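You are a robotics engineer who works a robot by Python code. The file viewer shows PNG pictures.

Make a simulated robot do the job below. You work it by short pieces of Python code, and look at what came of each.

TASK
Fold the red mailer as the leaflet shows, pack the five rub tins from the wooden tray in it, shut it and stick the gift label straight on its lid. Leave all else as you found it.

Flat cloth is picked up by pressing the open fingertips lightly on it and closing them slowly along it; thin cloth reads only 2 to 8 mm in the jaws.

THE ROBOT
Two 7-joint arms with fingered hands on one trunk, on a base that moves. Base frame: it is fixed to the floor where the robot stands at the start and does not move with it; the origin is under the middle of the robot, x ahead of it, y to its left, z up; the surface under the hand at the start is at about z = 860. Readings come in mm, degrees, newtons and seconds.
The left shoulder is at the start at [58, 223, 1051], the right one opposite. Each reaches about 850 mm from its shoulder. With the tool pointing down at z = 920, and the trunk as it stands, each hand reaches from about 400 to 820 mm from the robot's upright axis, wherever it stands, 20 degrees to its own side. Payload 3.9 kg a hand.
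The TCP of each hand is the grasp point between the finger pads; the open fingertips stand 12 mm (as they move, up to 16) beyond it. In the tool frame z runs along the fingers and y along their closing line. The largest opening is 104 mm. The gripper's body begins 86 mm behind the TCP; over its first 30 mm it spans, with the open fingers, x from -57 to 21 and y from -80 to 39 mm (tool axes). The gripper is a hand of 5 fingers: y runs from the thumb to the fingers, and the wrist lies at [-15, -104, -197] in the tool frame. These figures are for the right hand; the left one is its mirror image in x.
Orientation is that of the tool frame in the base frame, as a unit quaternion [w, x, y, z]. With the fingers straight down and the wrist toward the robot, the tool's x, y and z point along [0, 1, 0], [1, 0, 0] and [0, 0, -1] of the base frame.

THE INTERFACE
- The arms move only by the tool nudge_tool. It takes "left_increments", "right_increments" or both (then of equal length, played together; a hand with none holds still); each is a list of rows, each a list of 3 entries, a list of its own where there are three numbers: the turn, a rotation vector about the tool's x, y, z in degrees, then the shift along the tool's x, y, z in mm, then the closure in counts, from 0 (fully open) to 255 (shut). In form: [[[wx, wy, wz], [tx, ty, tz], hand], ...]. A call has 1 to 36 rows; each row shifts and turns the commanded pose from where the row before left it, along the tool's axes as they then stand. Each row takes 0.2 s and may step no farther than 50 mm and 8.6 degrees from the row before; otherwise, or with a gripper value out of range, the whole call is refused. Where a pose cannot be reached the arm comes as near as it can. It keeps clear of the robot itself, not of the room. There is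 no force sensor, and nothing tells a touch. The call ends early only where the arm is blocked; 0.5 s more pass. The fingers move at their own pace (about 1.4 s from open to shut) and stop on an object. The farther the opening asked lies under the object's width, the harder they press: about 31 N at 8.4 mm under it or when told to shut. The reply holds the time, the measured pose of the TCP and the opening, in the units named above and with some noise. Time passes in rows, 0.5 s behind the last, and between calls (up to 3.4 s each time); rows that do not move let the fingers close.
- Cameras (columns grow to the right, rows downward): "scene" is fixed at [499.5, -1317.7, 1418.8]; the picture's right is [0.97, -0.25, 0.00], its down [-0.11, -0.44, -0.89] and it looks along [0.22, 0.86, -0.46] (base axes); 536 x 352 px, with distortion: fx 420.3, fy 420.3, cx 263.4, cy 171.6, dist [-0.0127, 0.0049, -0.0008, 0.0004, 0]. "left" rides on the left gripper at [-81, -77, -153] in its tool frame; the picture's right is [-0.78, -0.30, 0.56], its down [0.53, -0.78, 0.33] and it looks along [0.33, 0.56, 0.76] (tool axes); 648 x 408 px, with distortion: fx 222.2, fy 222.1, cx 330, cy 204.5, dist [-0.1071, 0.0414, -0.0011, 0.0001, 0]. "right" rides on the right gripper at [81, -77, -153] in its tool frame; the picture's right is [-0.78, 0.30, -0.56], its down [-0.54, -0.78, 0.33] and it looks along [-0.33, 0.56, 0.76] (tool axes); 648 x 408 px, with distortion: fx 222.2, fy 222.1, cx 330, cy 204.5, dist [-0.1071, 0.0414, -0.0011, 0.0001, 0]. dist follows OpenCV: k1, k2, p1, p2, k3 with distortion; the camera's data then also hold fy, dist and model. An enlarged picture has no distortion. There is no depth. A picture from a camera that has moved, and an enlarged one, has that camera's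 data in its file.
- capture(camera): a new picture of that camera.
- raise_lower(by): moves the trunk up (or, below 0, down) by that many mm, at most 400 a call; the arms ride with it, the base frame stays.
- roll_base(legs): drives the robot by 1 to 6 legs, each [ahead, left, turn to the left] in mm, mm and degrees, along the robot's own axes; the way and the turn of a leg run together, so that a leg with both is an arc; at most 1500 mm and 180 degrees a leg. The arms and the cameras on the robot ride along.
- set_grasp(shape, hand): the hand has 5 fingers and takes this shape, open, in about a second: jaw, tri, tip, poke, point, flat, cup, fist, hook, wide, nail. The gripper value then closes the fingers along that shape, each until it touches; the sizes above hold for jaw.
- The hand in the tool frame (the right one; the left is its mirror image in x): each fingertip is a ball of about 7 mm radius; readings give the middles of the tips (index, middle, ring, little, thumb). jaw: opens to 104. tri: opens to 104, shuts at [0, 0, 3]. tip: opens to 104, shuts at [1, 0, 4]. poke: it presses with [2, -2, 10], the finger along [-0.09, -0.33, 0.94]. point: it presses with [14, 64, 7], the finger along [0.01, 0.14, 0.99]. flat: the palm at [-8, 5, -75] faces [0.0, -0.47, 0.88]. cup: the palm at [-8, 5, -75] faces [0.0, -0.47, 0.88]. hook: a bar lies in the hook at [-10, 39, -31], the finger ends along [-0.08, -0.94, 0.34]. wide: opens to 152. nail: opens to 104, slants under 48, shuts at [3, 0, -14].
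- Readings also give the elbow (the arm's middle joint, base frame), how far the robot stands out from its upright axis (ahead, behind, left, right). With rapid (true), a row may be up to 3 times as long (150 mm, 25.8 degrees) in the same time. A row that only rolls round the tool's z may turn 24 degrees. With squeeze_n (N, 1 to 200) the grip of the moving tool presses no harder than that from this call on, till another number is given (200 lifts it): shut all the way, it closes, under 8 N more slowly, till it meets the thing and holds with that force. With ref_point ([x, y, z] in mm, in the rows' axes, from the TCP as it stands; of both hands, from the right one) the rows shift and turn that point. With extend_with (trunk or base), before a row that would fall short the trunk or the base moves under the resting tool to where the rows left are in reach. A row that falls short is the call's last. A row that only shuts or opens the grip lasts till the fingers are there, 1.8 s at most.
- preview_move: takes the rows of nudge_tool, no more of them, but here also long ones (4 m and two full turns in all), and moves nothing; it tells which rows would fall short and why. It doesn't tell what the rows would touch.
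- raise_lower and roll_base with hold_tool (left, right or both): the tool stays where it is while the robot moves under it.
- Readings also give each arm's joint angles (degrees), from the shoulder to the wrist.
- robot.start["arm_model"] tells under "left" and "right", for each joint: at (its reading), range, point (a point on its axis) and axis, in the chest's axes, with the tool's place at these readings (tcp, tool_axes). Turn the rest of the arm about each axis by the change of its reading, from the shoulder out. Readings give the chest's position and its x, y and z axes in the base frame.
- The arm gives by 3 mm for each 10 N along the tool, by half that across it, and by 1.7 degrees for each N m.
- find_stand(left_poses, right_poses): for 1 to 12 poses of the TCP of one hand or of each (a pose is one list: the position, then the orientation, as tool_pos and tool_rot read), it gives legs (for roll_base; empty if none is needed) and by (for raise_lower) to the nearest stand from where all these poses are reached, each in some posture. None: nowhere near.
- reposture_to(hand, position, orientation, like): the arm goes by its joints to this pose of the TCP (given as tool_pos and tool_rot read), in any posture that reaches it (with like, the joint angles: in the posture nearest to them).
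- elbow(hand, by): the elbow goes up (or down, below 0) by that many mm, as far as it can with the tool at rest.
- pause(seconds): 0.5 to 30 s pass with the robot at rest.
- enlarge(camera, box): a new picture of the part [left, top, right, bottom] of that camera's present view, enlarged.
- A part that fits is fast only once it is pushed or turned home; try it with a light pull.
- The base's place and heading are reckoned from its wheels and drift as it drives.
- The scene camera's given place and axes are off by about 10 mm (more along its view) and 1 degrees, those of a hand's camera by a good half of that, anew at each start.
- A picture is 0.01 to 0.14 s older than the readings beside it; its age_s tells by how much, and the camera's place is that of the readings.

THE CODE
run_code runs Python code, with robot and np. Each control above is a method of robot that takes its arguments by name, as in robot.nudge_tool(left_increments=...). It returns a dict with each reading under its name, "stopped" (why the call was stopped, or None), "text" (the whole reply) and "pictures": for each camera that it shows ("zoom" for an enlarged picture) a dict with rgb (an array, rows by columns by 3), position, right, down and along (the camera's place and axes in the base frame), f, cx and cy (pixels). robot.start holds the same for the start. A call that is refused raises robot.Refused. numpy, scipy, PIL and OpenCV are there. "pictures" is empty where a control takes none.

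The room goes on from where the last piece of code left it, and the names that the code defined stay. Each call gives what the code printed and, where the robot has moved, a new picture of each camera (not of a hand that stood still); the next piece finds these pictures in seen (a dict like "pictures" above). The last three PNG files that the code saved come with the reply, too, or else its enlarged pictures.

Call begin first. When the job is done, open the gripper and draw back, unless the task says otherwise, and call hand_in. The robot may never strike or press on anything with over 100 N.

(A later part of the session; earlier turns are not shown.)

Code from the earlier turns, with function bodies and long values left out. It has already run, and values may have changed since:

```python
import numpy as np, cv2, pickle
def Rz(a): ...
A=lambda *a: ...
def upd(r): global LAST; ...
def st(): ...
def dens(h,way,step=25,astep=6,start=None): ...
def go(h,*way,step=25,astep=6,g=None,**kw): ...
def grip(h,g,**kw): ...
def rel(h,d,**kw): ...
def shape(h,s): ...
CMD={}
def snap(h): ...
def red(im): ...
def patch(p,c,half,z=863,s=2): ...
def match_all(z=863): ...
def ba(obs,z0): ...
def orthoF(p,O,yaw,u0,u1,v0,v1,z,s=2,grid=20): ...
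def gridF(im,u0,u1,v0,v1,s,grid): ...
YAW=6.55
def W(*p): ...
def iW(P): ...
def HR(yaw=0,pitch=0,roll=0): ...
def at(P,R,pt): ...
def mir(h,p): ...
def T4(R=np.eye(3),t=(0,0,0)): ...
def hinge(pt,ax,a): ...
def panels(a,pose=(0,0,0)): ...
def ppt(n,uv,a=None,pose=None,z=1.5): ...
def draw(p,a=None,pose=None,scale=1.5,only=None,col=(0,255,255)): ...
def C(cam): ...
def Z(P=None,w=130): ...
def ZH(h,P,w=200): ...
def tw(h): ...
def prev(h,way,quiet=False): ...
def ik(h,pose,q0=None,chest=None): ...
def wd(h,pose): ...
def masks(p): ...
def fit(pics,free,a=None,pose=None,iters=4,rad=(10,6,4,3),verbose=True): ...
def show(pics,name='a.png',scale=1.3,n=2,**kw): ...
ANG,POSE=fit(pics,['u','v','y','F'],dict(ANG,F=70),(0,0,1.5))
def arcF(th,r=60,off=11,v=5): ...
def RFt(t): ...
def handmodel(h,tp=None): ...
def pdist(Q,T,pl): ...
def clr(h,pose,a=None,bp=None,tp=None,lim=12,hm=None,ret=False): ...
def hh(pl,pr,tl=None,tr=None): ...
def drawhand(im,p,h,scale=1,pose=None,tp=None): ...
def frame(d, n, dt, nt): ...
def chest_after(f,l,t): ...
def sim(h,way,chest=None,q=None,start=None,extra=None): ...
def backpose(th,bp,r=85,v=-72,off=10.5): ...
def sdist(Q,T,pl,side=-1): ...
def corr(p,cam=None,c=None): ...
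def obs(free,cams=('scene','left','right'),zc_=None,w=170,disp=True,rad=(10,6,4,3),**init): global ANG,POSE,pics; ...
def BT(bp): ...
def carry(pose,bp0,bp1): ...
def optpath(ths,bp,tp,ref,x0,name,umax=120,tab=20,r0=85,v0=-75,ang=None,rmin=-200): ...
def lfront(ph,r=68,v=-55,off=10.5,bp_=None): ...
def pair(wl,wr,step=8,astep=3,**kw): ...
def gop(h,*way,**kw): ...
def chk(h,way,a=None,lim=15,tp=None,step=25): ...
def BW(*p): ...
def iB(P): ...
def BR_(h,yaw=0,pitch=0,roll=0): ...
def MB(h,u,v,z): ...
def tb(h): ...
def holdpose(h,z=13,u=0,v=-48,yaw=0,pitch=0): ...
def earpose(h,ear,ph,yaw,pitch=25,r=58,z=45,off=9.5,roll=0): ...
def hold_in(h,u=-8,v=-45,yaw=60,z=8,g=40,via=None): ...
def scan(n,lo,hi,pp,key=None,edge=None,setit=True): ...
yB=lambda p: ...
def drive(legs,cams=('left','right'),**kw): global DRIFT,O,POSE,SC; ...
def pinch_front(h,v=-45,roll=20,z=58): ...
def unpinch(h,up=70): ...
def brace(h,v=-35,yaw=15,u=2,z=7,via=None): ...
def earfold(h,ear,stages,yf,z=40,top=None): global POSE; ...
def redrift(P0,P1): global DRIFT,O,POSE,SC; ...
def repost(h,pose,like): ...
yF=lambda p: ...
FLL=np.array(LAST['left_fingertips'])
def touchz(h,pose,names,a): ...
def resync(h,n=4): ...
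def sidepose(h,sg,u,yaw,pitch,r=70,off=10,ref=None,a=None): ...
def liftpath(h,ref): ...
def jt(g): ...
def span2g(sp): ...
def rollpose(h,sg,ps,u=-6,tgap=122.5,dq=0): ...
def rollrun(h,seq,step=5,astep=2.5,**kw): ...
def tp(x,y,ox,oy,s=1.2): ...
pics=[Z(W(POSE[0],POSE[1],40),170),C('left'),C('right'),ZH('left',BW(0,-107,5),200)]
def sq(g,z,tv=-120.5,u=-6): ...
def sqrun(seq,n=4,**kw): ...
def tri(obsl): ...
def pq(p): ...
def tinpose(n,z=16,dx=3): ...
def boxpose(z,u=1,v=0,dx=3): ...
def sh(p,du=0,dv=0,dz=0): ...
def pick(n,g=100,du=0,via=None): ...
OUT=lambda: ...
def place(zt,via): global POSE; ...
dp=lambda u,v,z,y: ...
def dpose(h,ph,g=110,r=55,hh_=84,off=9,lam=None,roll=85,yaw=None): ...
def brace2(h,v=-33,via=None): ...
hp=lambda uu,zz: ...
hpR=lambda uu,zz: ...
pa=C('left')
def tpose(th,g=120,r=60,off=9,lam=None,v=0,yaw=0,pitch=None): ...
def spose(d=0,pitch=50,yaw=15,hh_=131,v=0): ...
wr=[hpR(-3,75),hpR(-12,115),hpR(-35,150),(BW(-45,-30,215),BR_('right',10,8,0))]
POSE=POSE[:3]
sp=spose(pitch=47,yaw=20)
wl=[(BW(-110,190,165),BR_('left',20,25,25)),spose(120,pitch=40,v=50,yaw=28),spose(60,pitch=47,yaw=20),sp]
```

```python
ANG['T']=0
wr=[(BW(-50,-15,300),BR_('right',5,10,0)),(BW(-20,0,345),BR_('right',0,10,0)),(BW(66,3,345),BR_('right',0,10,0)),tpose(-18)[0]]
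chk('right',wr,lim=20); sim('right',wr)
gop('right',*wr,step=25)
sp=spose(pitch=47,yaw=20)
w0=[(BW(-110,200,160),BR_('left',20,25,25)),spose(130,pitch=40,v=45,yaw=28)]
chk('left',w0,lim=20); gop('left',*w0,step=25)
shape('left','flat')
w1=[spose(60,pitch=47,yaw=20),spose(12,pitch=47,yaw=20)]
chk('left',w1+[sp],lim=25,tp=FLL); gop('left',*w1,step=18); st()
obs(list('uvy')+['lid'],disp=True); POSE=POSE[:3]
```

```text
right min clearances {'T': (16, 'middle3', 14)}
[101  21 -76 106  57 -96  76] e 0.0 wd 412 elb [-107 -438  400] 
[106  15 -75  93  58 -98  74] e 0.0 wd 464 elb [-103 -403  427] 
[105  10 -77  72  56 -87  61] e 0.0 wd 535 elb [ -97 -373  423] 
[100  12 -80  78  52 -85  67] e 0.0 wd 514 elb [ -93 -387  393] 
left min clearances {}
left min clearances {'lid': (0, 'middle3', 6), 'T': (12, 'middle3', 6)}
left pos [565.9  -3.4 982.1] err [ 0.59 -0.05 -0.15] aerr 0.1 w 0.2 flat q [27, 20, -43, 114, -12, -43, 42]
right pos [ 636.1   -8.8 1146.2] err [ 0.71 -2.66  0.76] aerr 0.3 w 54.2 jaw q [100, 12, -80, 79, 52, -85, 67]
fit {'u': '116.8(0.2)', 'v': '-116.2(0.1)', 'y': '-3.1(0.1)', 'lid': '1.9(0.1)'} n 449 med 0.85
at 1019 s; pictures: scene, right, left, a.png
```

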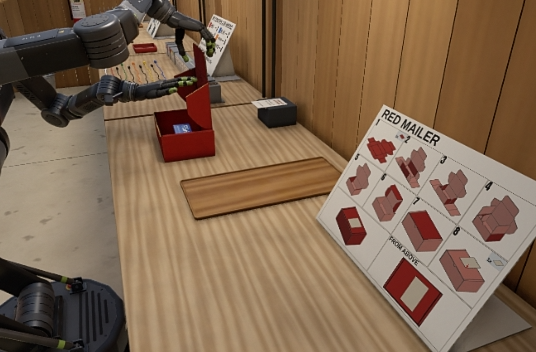

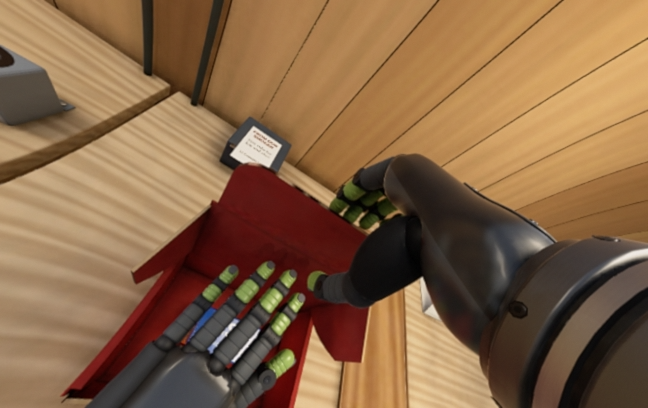

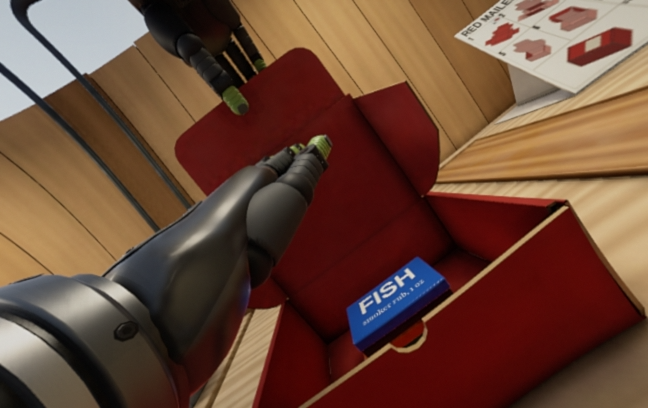

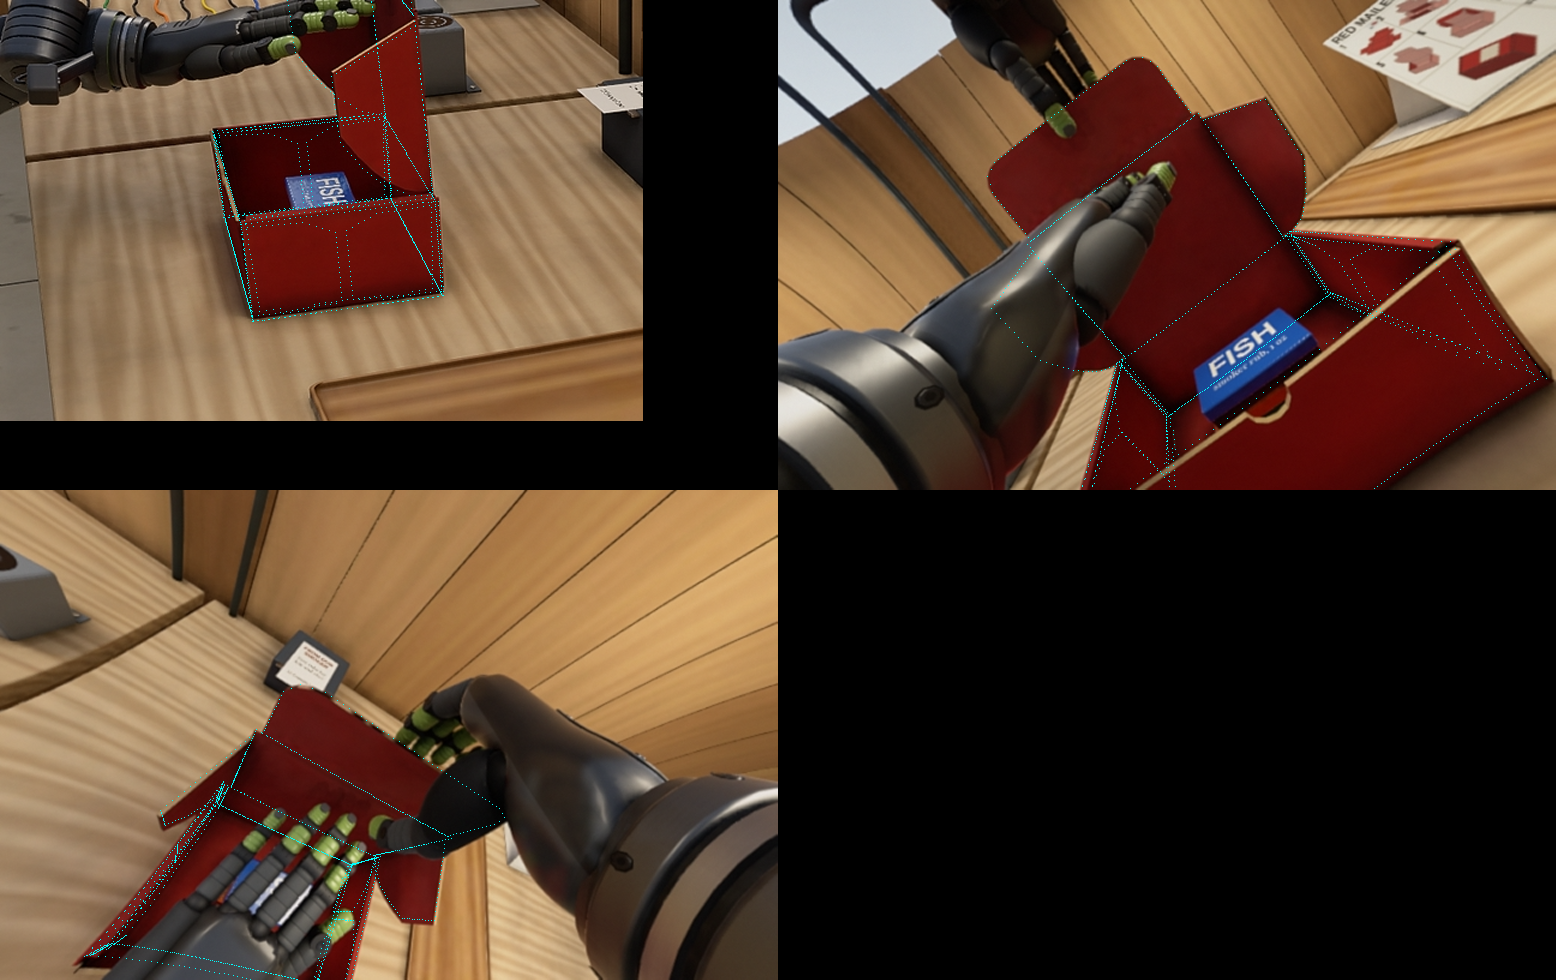

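```python
POSE=(116.5,-115.8,-3.1); ANG['lid']=1.6
sp=spose(1,pitch=47,yaw=20); go('left',sp,step=4)
TP={t:tpose(t,v=8,pitch=np.interp(t,[0,100],[10,12]))[0] for t in (-18,0,15,30,45,60,75,88,97)}
go('right',TP[-18],TP[0],TP[15],TP[30],TP[45],step=6,astep=3); tb('right'); tb('left')
obs(list('uvy')+['lid','T'],disp=True,T=42); POSE=POSE[:3]
```

```text
right tips B [[35.0, 13.0, 284.0], [35.0, -2.0, 284.0], [34.0, -20.0, 288.0], [34.0, -35.0, 300.0], [-34.0, 8.0, 272.0]] err [ 3.4 -2.5  2.1] aerr 0.3
left tips B [[40.0, -18.0, 212.0], [57.0, -1.0, 214.0], [57.0, 23.0, 212.0], [42.0, 51.0, 199.0], [-9.0, -31.0, 196.0]] err [-0.5 -0.1 -1.5] aerr 0.6
fit {'u': '133.8(0.3)', 'v': '-118.1(0.2)', 'y': '-3.8(0.1)', 'lid': '5.9(0.2)', 'T': '38.7(0.4)'} n 356 med 1.31
at 1024 s; pictures: scene, right, left, a.png
```

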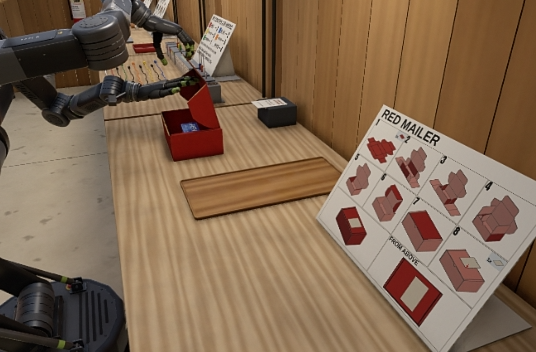

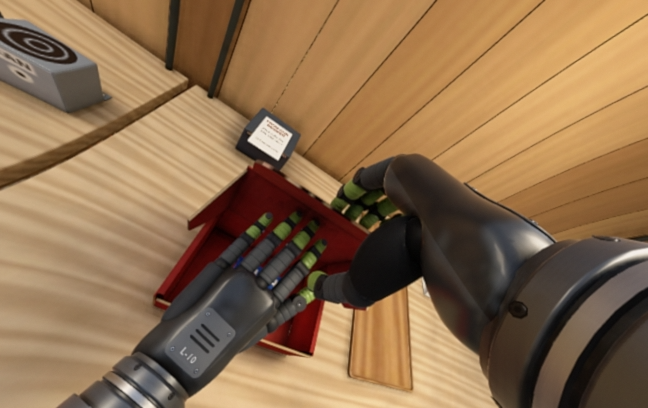

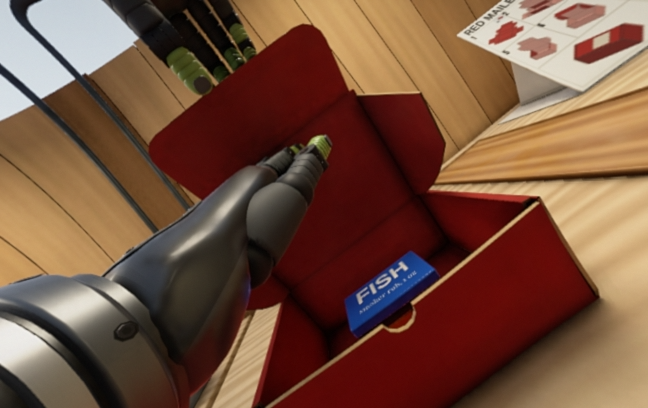

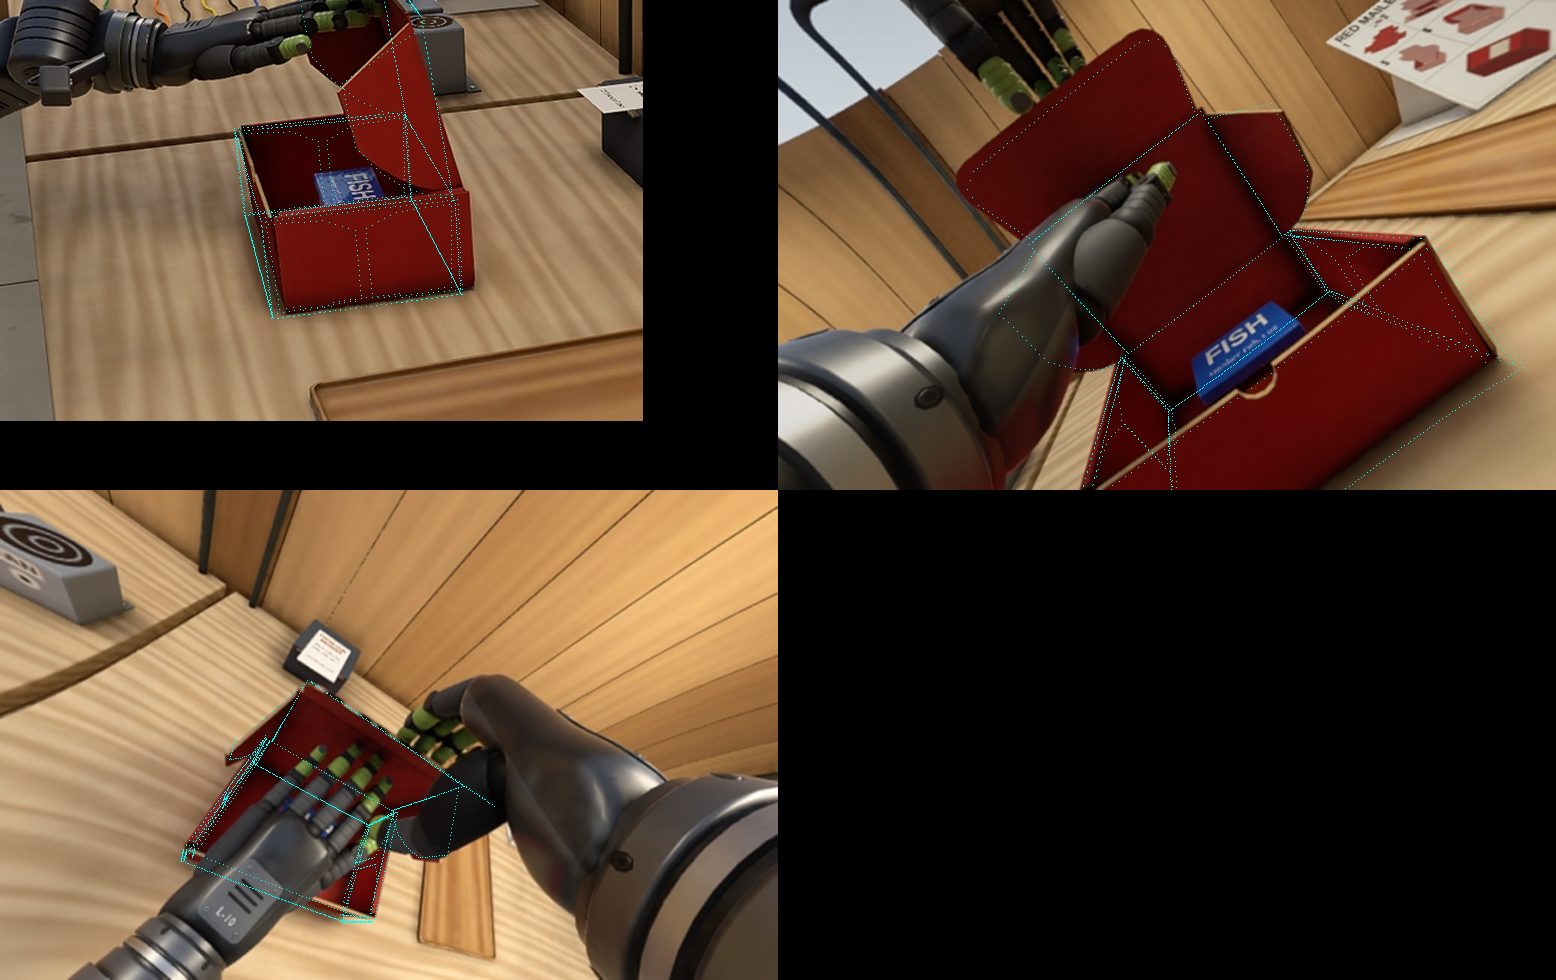

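```python
ANG,POSE=fit(pics,list('uvy')+['lid','T','B'],dict(ANG,lid=12,T=35),[144,-118,-3.5,0,0,0],iters=4,rad=(10,6,4,3)); POSE=POSE[:3]
show(pics,scale=1.2); tb('right'); tb('left')
for n_,uv in (('T',(310,0)),('T',(387,0))): print(np.round(iB(ppt(n_,uv))))
```

```text
fit {'u': '142.3(0.2)', 'v': '-117.7(0.1)', 'y': '-2.8(0.1)', 'lid': '13.1(0.5)', 'T': '22.6(0.5)', 'B': '91.1(0.3)'} n 508 med 1.26
right tips B [[9.0, 14.0, 284.0], [9.0, -2.0, 284.0], [8.0, -19.0, 288.0], [8.0, -34.0, 300.0], [-60.0, 9.0, 272.0]] err [ 3.4 -2.5  2.1] aerr 0.3
left tips B [[14.0, -17.0, 212.0], [31.0, -1.0, 214.0], [31.0, 24.0, 212.0], [17.0, 52.0, 199.0], [-35.0, -30.0, 196.0]] err [-0.5 -0.1 -1.5] aerr 0.6
[ 39.   0. 230.]
[ -7.   0. 292.]
at 1024 s; pictures: a.png
```

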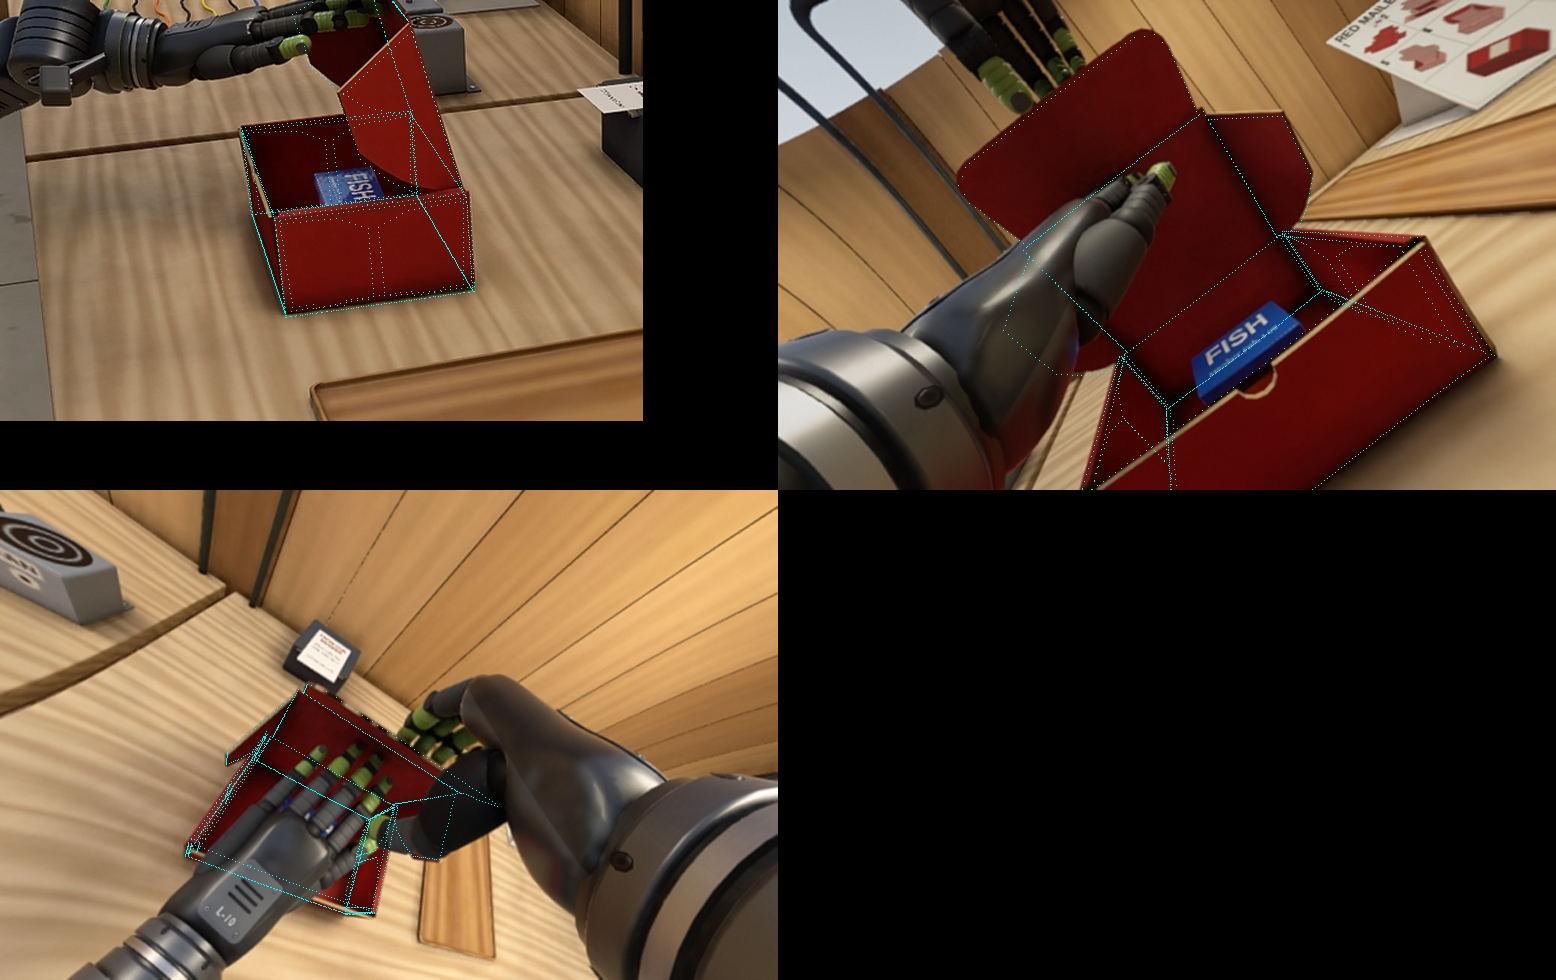

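```python
go('right',*[tpose(t,v=9,pitch=11,off=7)[0] for t in (35,48,60)],step=6,astep=3); tb('right'); tb('left')
obs(list('uvy')+['lid','T'],disp=True,T=57,u=POSE[0]+2); POSE=POSE[:3]
```

```text
right tips B [[-19.0, 15.0, 256.0], [-16.0, -2.0, 257.0], [-17.0, -19.0, 261.0], [-17.0, -33.0, 273.0], [-85.0, 9.0, 244.0]] err [ 1.2 -2.2  3.3] aerr 0.4
left tips B [[15.0, -17.0, 214.0], [33.0, 1.0, 216.0], [32.0, 24.0, 214.0], [18.0, 53.0, 201.0], [-34.0, -30.0, 198.0]] err [-0.2  0.1  0.5] aerr 0.4
fit {'u': '142.9(0.2)', 'v': '-117.9(0.1)', 'y': '-3.0(0.1)', 'lid': '12.1(0.1)', 'T': '60.6(0.3)'} n 498 med 1.10
at 1026 s; pictures: scene, right, a.png
```

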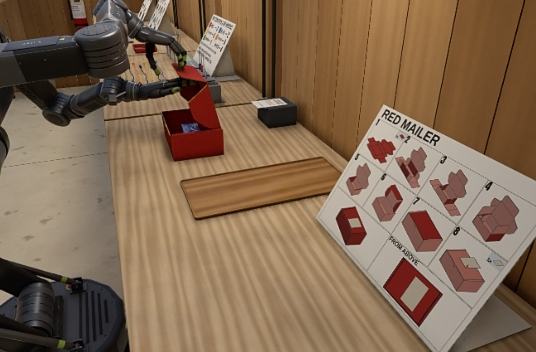

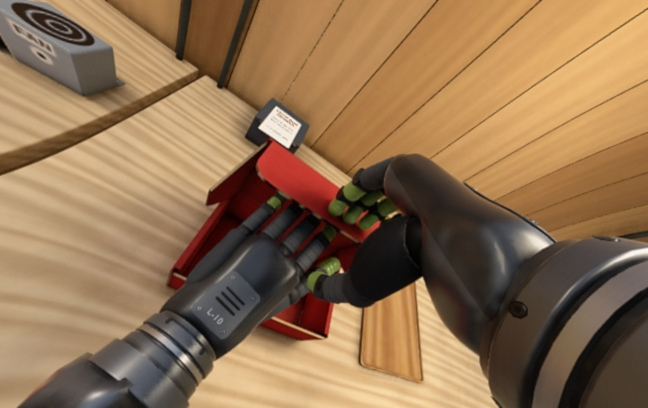

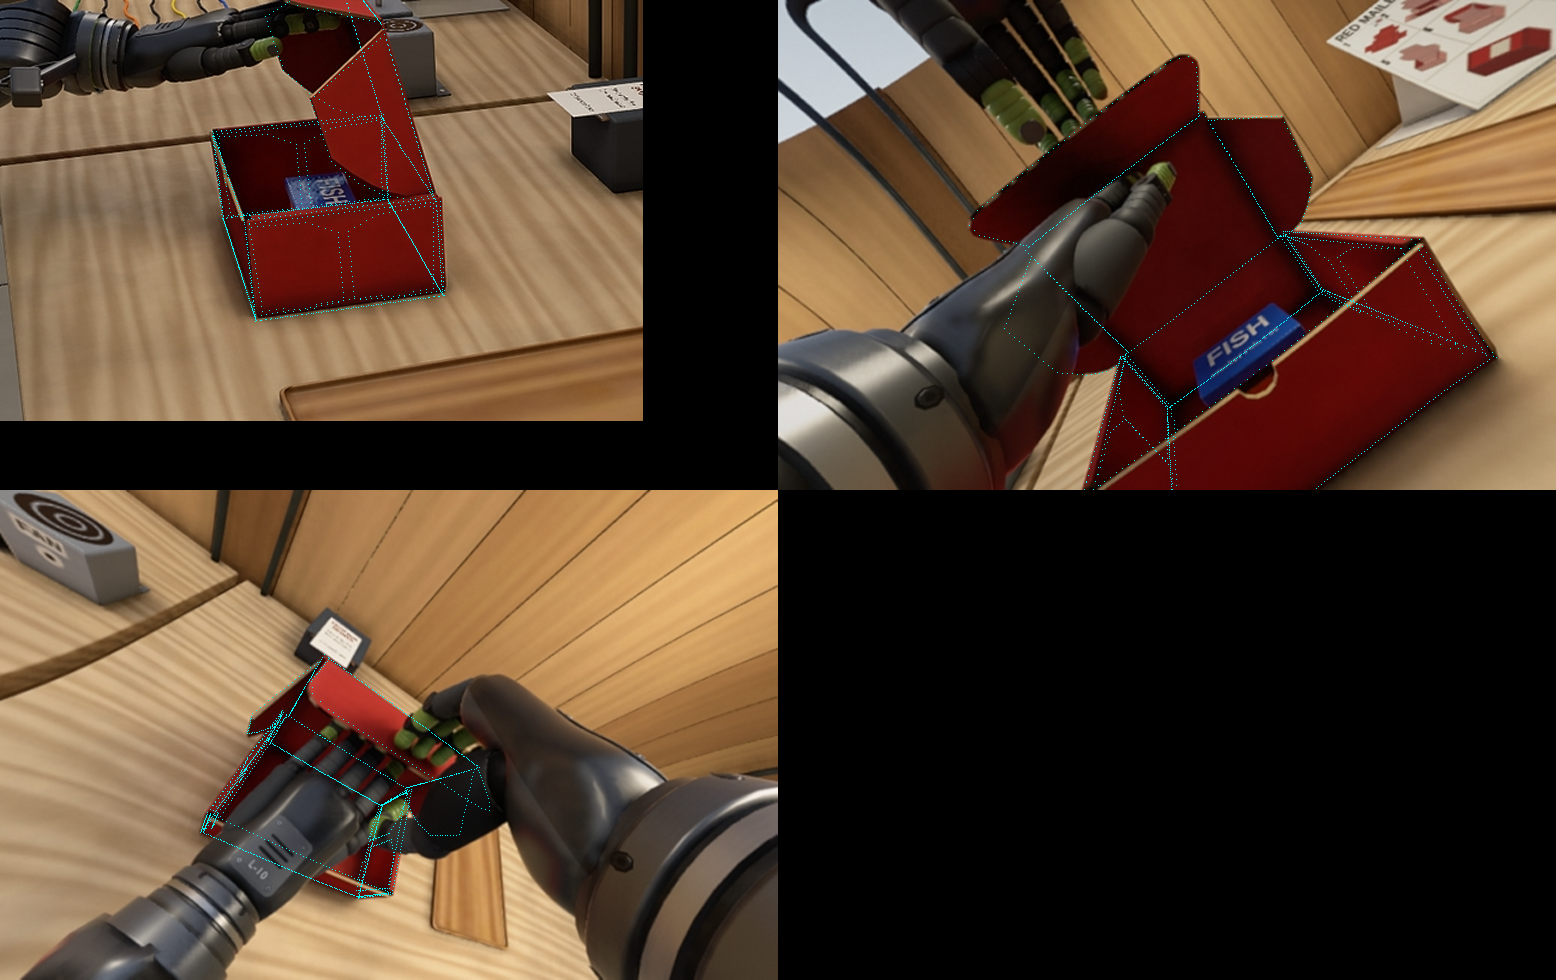

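```python
tipL=CMD['left'][0]+CMD['left'][1]@FLL[1]
sp2=at(tipL,BR_('left',20,54,0),FLL[1])
for th in (75,90):
    p,a=tpose(th,v=9,pitch=12,off=7)
    print(th,{k:(round(v[0]),v[1]) for k,v in clr('left',sp2,a,tp=FLL,ret=True).items() if v[0]<40},hh(sp2,p,FLL,jt(120)))
sim('left',[sp2]); gop('left',sp2,step=8,astep=2)
go('right',*[tpose(t,v=9,pitch=12,off=7)[0] for t in (75,90)],step=6,astep=3); tb('right'); tb('left')
obs(list('uvy')+['lid','T'],disp=True,T=88); POSE=POSE[:3]
```

```text
75 {'lid': (1, 'middle3'), 'T': (6, 'middle3')} (24, 'index2', 'middle3')
90 {'lid': (1, 'middle3'), 'T': (4, 'middle3')} (9, 'index2', 'middle3')
[ 23  16 -39 106 -21 -30  44] e 0.0 wd 410 elb [-278  186   53] 
right tips B [[-19.0, 16.0, 228.0], [-18.0, -1.0, 227.0], [-20.0, -18.0, 232.0], [-20.0, -32.0, 244.0], [-88.0, 9.0, 214.0]] err [-0.1 -1.6  3.8] aerr 0.4
left tips B [[16.0, -17.0, 211.0], [34.0, -1.0, 210.0], [33.0, 24.0, 211.0], [20.0, 51.0, 197.0], [-31.0, -31.0, 191.0]] err [ 0.5  0.4 -0.7] aerr 0.2
fit {'u': '143.3(0.2)', 'v': '-118.3(0.2)', 'y': '-2.8(0.1)', 'lid': '12.6(0.1)', 'T': '88.9(0.3)'} n 453 med 1.13
at 1029 s; pictures: scene, right, left, a.png
```

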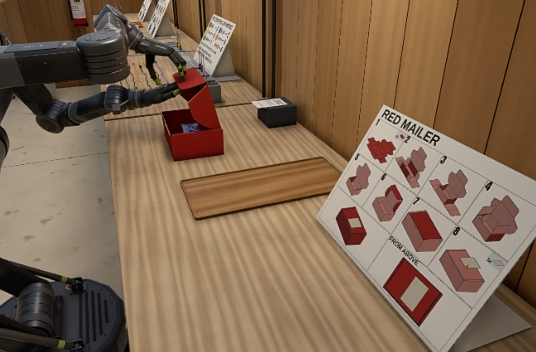

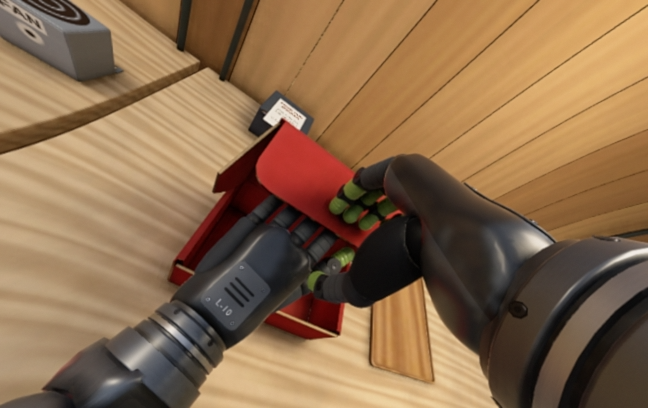

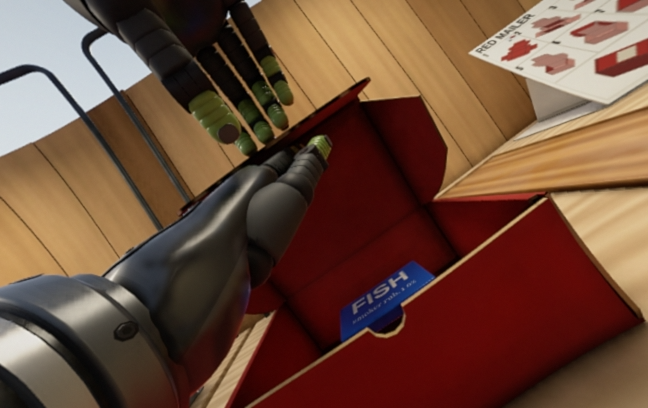

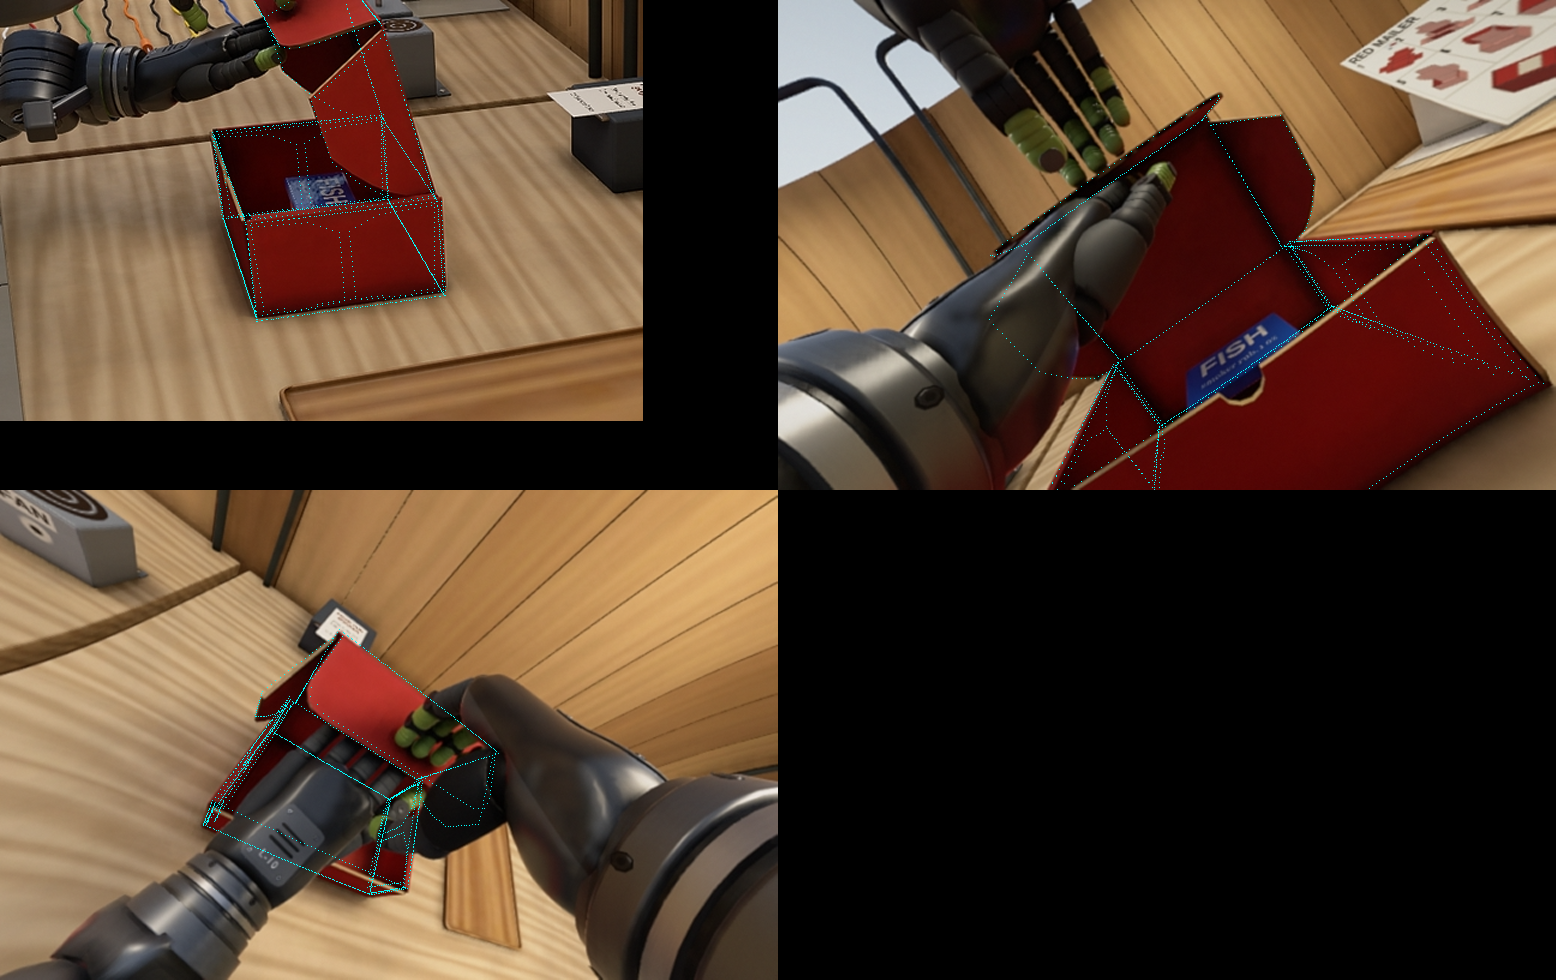

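```python
upd(robot.pause(seconds=6))
go('right',*[tpose(t,v=9,pitch=12,off=7)[0] for t in (75,60,45)],step=8,astep=3)
gop('right',(BW(-10,0,335),BR_('right',0,12,0)),step=15)
tl=lambda d,v=0,dz=0,pitch=47,yaw=20: at(tipL+BW(-d,v,dz)-BW(0,0,0),BR_('left',yaw,pitch,0),FLL[1])
gop('left',tl(40,0,-12,50),tl(125,30,-25,42,26),step=18)
gop('right',(BW(-90,-150,300),BR_('right',10,8,0)),step=25)
obs(list('uvy')+['lid','T','B','DL','DR'],disp=True,T=63,lid=4); POSE=POSE[:3]; st()
```

```text
fit {'u': '143.6(0.2)', 'v': '-117.6(0.1)', 'y': '-2.8(0.1)', 'lid': '6.2(0.4)', 'T': '67.0(0.2)', 'B': '88.9(0.2)', 'DL': '72.9(0.5)', 'DR': '73.5(0.3)'} n 614 med 0.95
left pos [442.9  26.7 961.4] err [ 0.15 -0.82 -1.63] aerr 0.1 w 0.2 flat q [13, 36, -41, 135, -7, -46, 42]
right pos [ 523.2 -168.5 1158.6] err [ 1.28 -0.93  0.6 ] aerr 0.1 w 55.1 jaw q [98, 46, -69, 117, 66, -89, 60]
at 1044 s; pictures: scene, right, left, a.png
```

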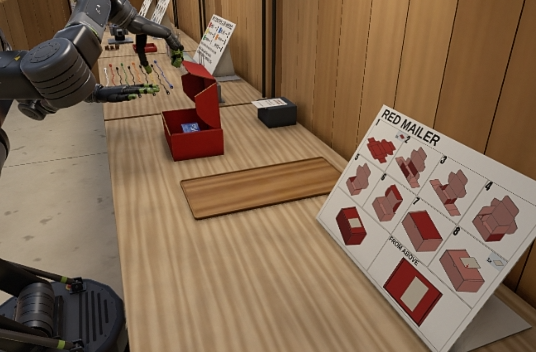

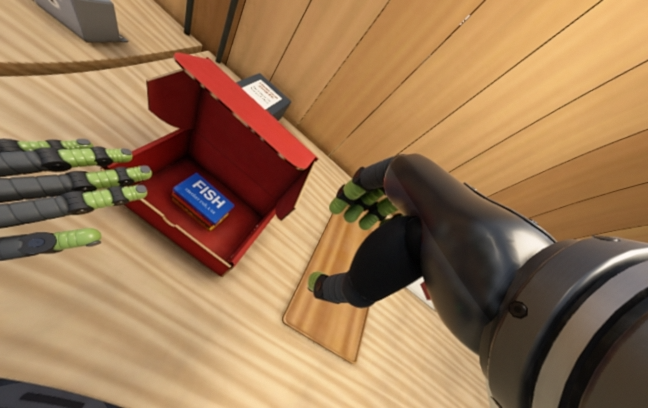

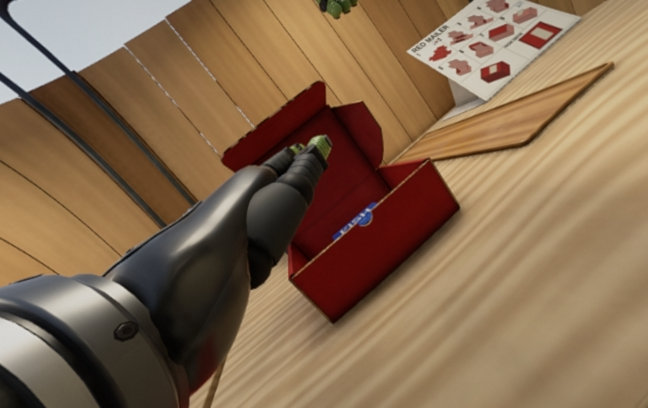

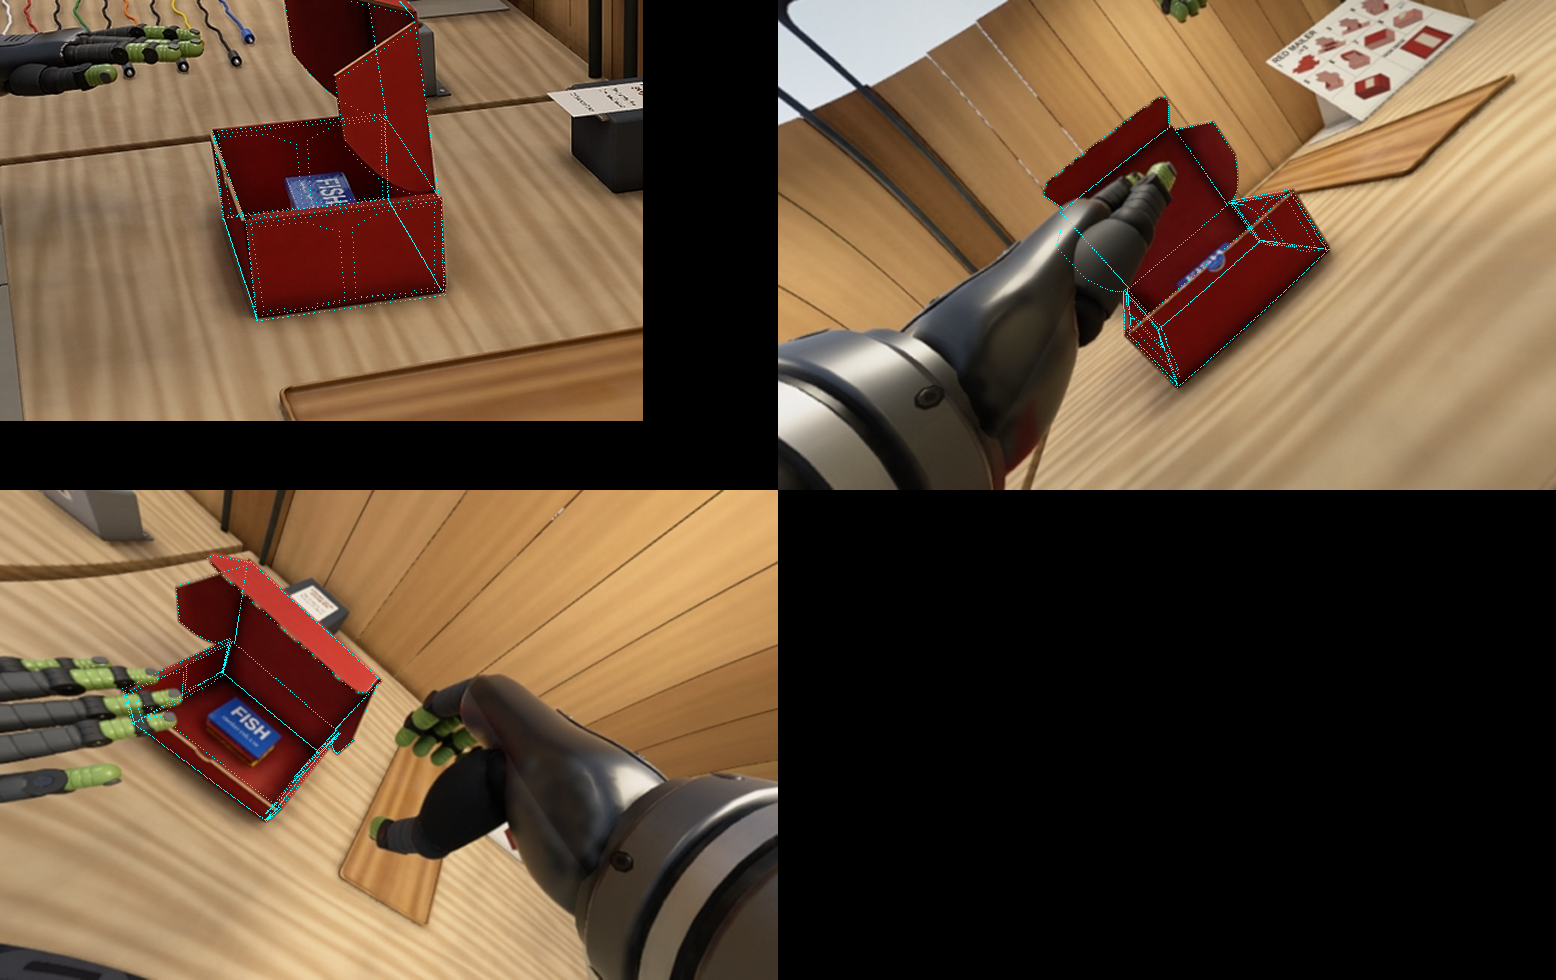

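```python
def lidT(lam):
    T=panels(dict(ANG,lid=lam),POSE)['lid'][0]; return T
def apose(h,lam,ph,fo=10,h0=108,r=50,fv=80,to=9.5,back=0):
    t=-1 if h=='right' else 1; T=lidT(lam); Rl=T[:3,:3]
    th=A(160+h0,t*(102.5+r*np.cos(np.radians(ph))+to*np.sin(np.radians(ph))),1.5+r*np.sin(np.radians(ph))-to*np.cos(np.radians(ph)))
    fi=A(160+h0,t*fv,1.5-fo)
    y=fi-th; sp=np.linalg.norm(y); y=y/sp
    x=A(1,0,0)*(1 if h=='right' else -1); z=np.cross(x,y)
    g=span2g(sp); R=Rl@np.c_[x,y,z]
    P=Rl@(th-back*z)+T[:3,3]
    return at(P,R,jt(g)[4]*A(0,1,1)),int(round(g)),dict(ANG,lid=lam,DL=ph,DR=ph)
l0=ANG['lid']
for lam,ph,kw in ((l0,62,dict(fo=20)),(l0,73,{}),(l0,94,{}),(25,94,{}),(45,94,{}),(58,94,{})):
    for h in ('right','left'):
        p,g,a=apose(h,lam,ph,**kw)
        if ph<73: a.update(DL=73,DR=73)
        print(h,round(lam),ph,g,np.round(iB(p[0])),np.round(Rz(-YAW-POSE[2])@p[1][:,2],2),{k:(round(v[0]),v[1]) for k,v in clr(h,p,a,tp=mir(h,jt(g)),ret=True).items() if v[0]<14})
shape('left','jaw'); grip('left',85)
wl=[(BW(-150,150,165),BR_('left',20,25,30)),(BW(-110,250,190),BR_('left',15,5,70))]
wr=[(BW(-110,-250,200),BR_('right',15,5,60))]
sim('left',wl); sim('right',wr)
```

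```text
right 6 62 93 [  61. -110.  191.] [-0.67  0.74 -0.06] {'lid': (9, 'index3'), 'DR': (8, 'thumb3')}
left 6 62 93 [ 61. 110. 191.] [-0.67 -0.74 -0.06] {'lid': (9, 'index3'), 'DL': (8, 'thumb3')}
right 6 73 115 [  53. -105.  191.] [-0.64  0.77 -0.06] {'lid': (0, 'index3'), 'DR': (-1, 'thumb3')}
left 6 73 115 [ 53. 105. 191.] [-0.64 -0.77 -0.06] {'lid': (0, 'index3'), 'DL': (-1, 'thumb3')}
right 6 94 128 [ 50. -97. 190.] [-0.42  0.9  -0.04] {'lid': (0, 'index3'), 'DR': (-1, 'thumb3')}
left 6 94 128 [ 50.  97. 190.] [-0.42 -0.9  -0.04] {'lid': (0, 'index3'), 'DL': (-1, 'thumb3')}
right 25 94 128 [ 18. -97. 176.] [-0.39  0.9  -0.17] {'lid': (0, 'index3'), 'DR': (-1, 'thumb3')}
left 25 94 128 [ 18.  97. 176.] [-0.39 -0.9  -0.17] {'lid': (0, 'index3'), 'DL': (-1, 'thumb3')}
right 45 94 128 [-10. -97. 149.] [-0.31  0.9  -0.3 ] {'lid': (0, 'index3'), 'DR': (-1, 'thumb3')}
left 45 94 128 [-10.  97. 149.] [-0.31 -0.9  -0.3 ] {'lid': (0, 'index3'), 'DL': (-1, 'thumb3')}
right 58 94 128 [-22. -97. 128.] [-0.23  0.9  -0.36] {'FR': (11, 'thumb3'), 'lid': (0, 'index3'), 'DR': (-1, 'thumb3'), 'R': (5, 'thumb3'), 'R2': (5, 'thumb3'), 'R3': (5, 'thumb3')}
left 58 94 128 [-22.  97. 128.] [-0.23 -0.9  -0.36] {'FL': (11, 'thumb3'), 'lid': (0, 'index3'), 'DL': (-1, 'thumb3'), 'L': (5, 'thumb3'), 'L2': (5, 'thumb3'), 'L3': (5, 'thumb3')}
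[ 29  68 -33 125  77 -31  24] e 0.0 wd 327 elb [-329  407  229] 
[ 31  56 -19  86 129 -65   3] e 0.0 wd 489 elb [-297  375  185] 
[ 50  76 -53 101 141 -42  -1] e 0.0 wd 431 elb [-338 -653  286]
at 1047 s; pictures: scene, left
```

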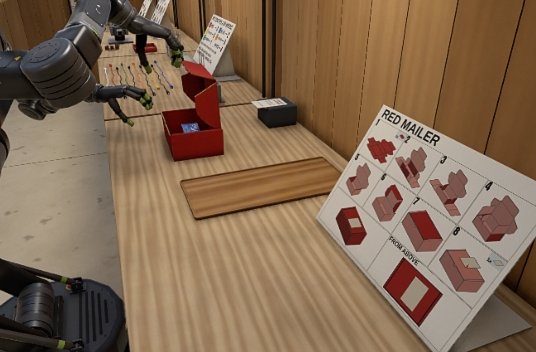

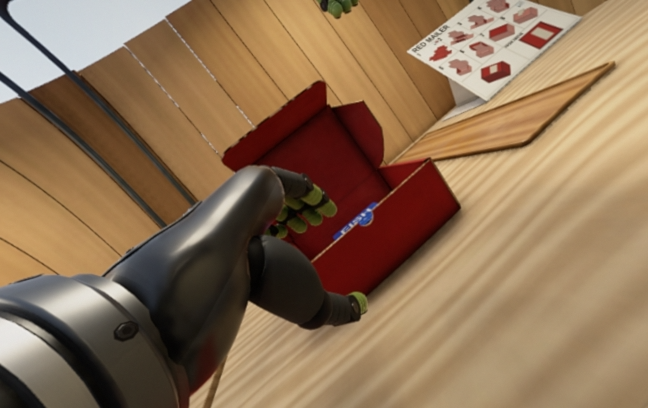

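```python
chk('left',wl,lim=25); chk('right',wr,lim=25)
gop('left',*wl,step=25); gop('right',*wr,g=85,step=25)
P0,P1=drive([[110,0,0]]); POSE=POSE[:3]; st()
obs(list('uvy')+['lid','T','B','DL','DR'],disp=True); POSE=POSE[:3]
l0=ANG['lid']
def seqA(h): return [apose(h,l0,62,fo=22,fv=100,back=70),apose(h,l0,62,fo=22,fv=100),apose(h,l0,76,fo=13,fv=90),apose(h,l0,94)]+[apose(h,l,94) for l in (25,45,58)]
for h in ('left','right'):
    s_=seqA(h); print([q[1] for q in s_]); chk(h,[q[0] for q in s_[:2]],lim=20,tp=mir(h,jt(s_[1][1]))); sim(h,[q[0] for q in s_])
```

```text
left min clearances {}
right min clearances {}
fit {'u': '142.4(0.1)', 'v': '-116.4(0.2)', 'y': '-2.8(0.1)'} n 642 med 1.13
drive None [140.9, -59.6, 5.9]
fit {'u': '141.9(0.1)', 'v': '-117.2(0.2)', 'y': '-3.0(0.1)'} n 655 med 1.38
apparent shift [-0.52 -0.79 -0.21  0.    0.    0.  ]
left pos [ 587.7  243.6 1047.4] err [0. 0. 0.] aerr 0.0 w 68.6 jaw q [37, 62, -32, 87, 139, -59, -2]
right pos [ 619.  -257.7 1057.4] err [0. 0. 0.] aerr 0.0 w 67.8 jaw q [54, 77, -57, 101, 143, -42, -3]
fit {'u': '141.4(0.1)', 'v': '-116.9(0.2)', 'y': '-3.0(0.1)', 'lid': '3.4(0.3)', 'T': '69.2(0.2)', 'B': '89.9(0.2)', 'DL': '69.6(0.8)', 'DR': '68.3(0.9)'} n 770 med 1.09
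[118, 118, 124, 128, 128, 128, 128]
left min clearances {'lid': (12, 'index3', 7), 'DL': (6, 'thumb3', 7)}
[ 62  29 -41  36 139 -88  -6] e 0.0 wd 612 elb [-35 252 207] 
[ 52  33 -40  61 139 -72   1] e 0.0 wd 563 elb [-70 274 170] 
[ 51  33 -40  64 139 -71   1] e 0.0 wd 556 elb [-73 275 167] 
[ 47  35 -40  72 138 -62   3] e 0.0 wd 534 elb [-90 285 157] 
[ 38  35 -32  79 138 -63 -18] e 0.0 wd 511 elb [-120  288  129] 
[ 31  33 -26  82 137 -67 -40] e 0.0 wd 503 elb [-143  281  106] 
[ 28  31 -23  81 136 -71 -54] e 0.0 wd 505 elb [-154  272   93] 
[118, 118, 124, 128, 128, 128, 128]
right min clearances {'lid': (12, 'index3', 7), 'DR': (4, 'thumb3', 7)}
[ 60  41 -56  53 156 -73  -8] e 0.0 wd 581 elb [ -78 -540  212] 
[ 55  43 -57  71 155 -59  -6] e 0.0 wd 536 elb [ -97 -551  198] 
[ 55  43 -57  73 155 -57  -6] e 0.0 wd 529 elb [ -98 -551  196] 
[ 52  45 -56  80 155 -48  -5] e 0.0 wd 508 elb [-111 -559  191] 
[ 42  46 -48  87 154 -49 -28] e 0.0 wd 485 elb [-140 -563  164] 
[ 34  44 -40  89 152 -52 -50] e 0.0 wd 478 elb [-163 -557  138] 
[ 29  42 -37  88 151 -57 -64] e 0.0 wd 480 elb [-174 -548  122]
at 1055 s; pictures: scene, right, left, a.png
```

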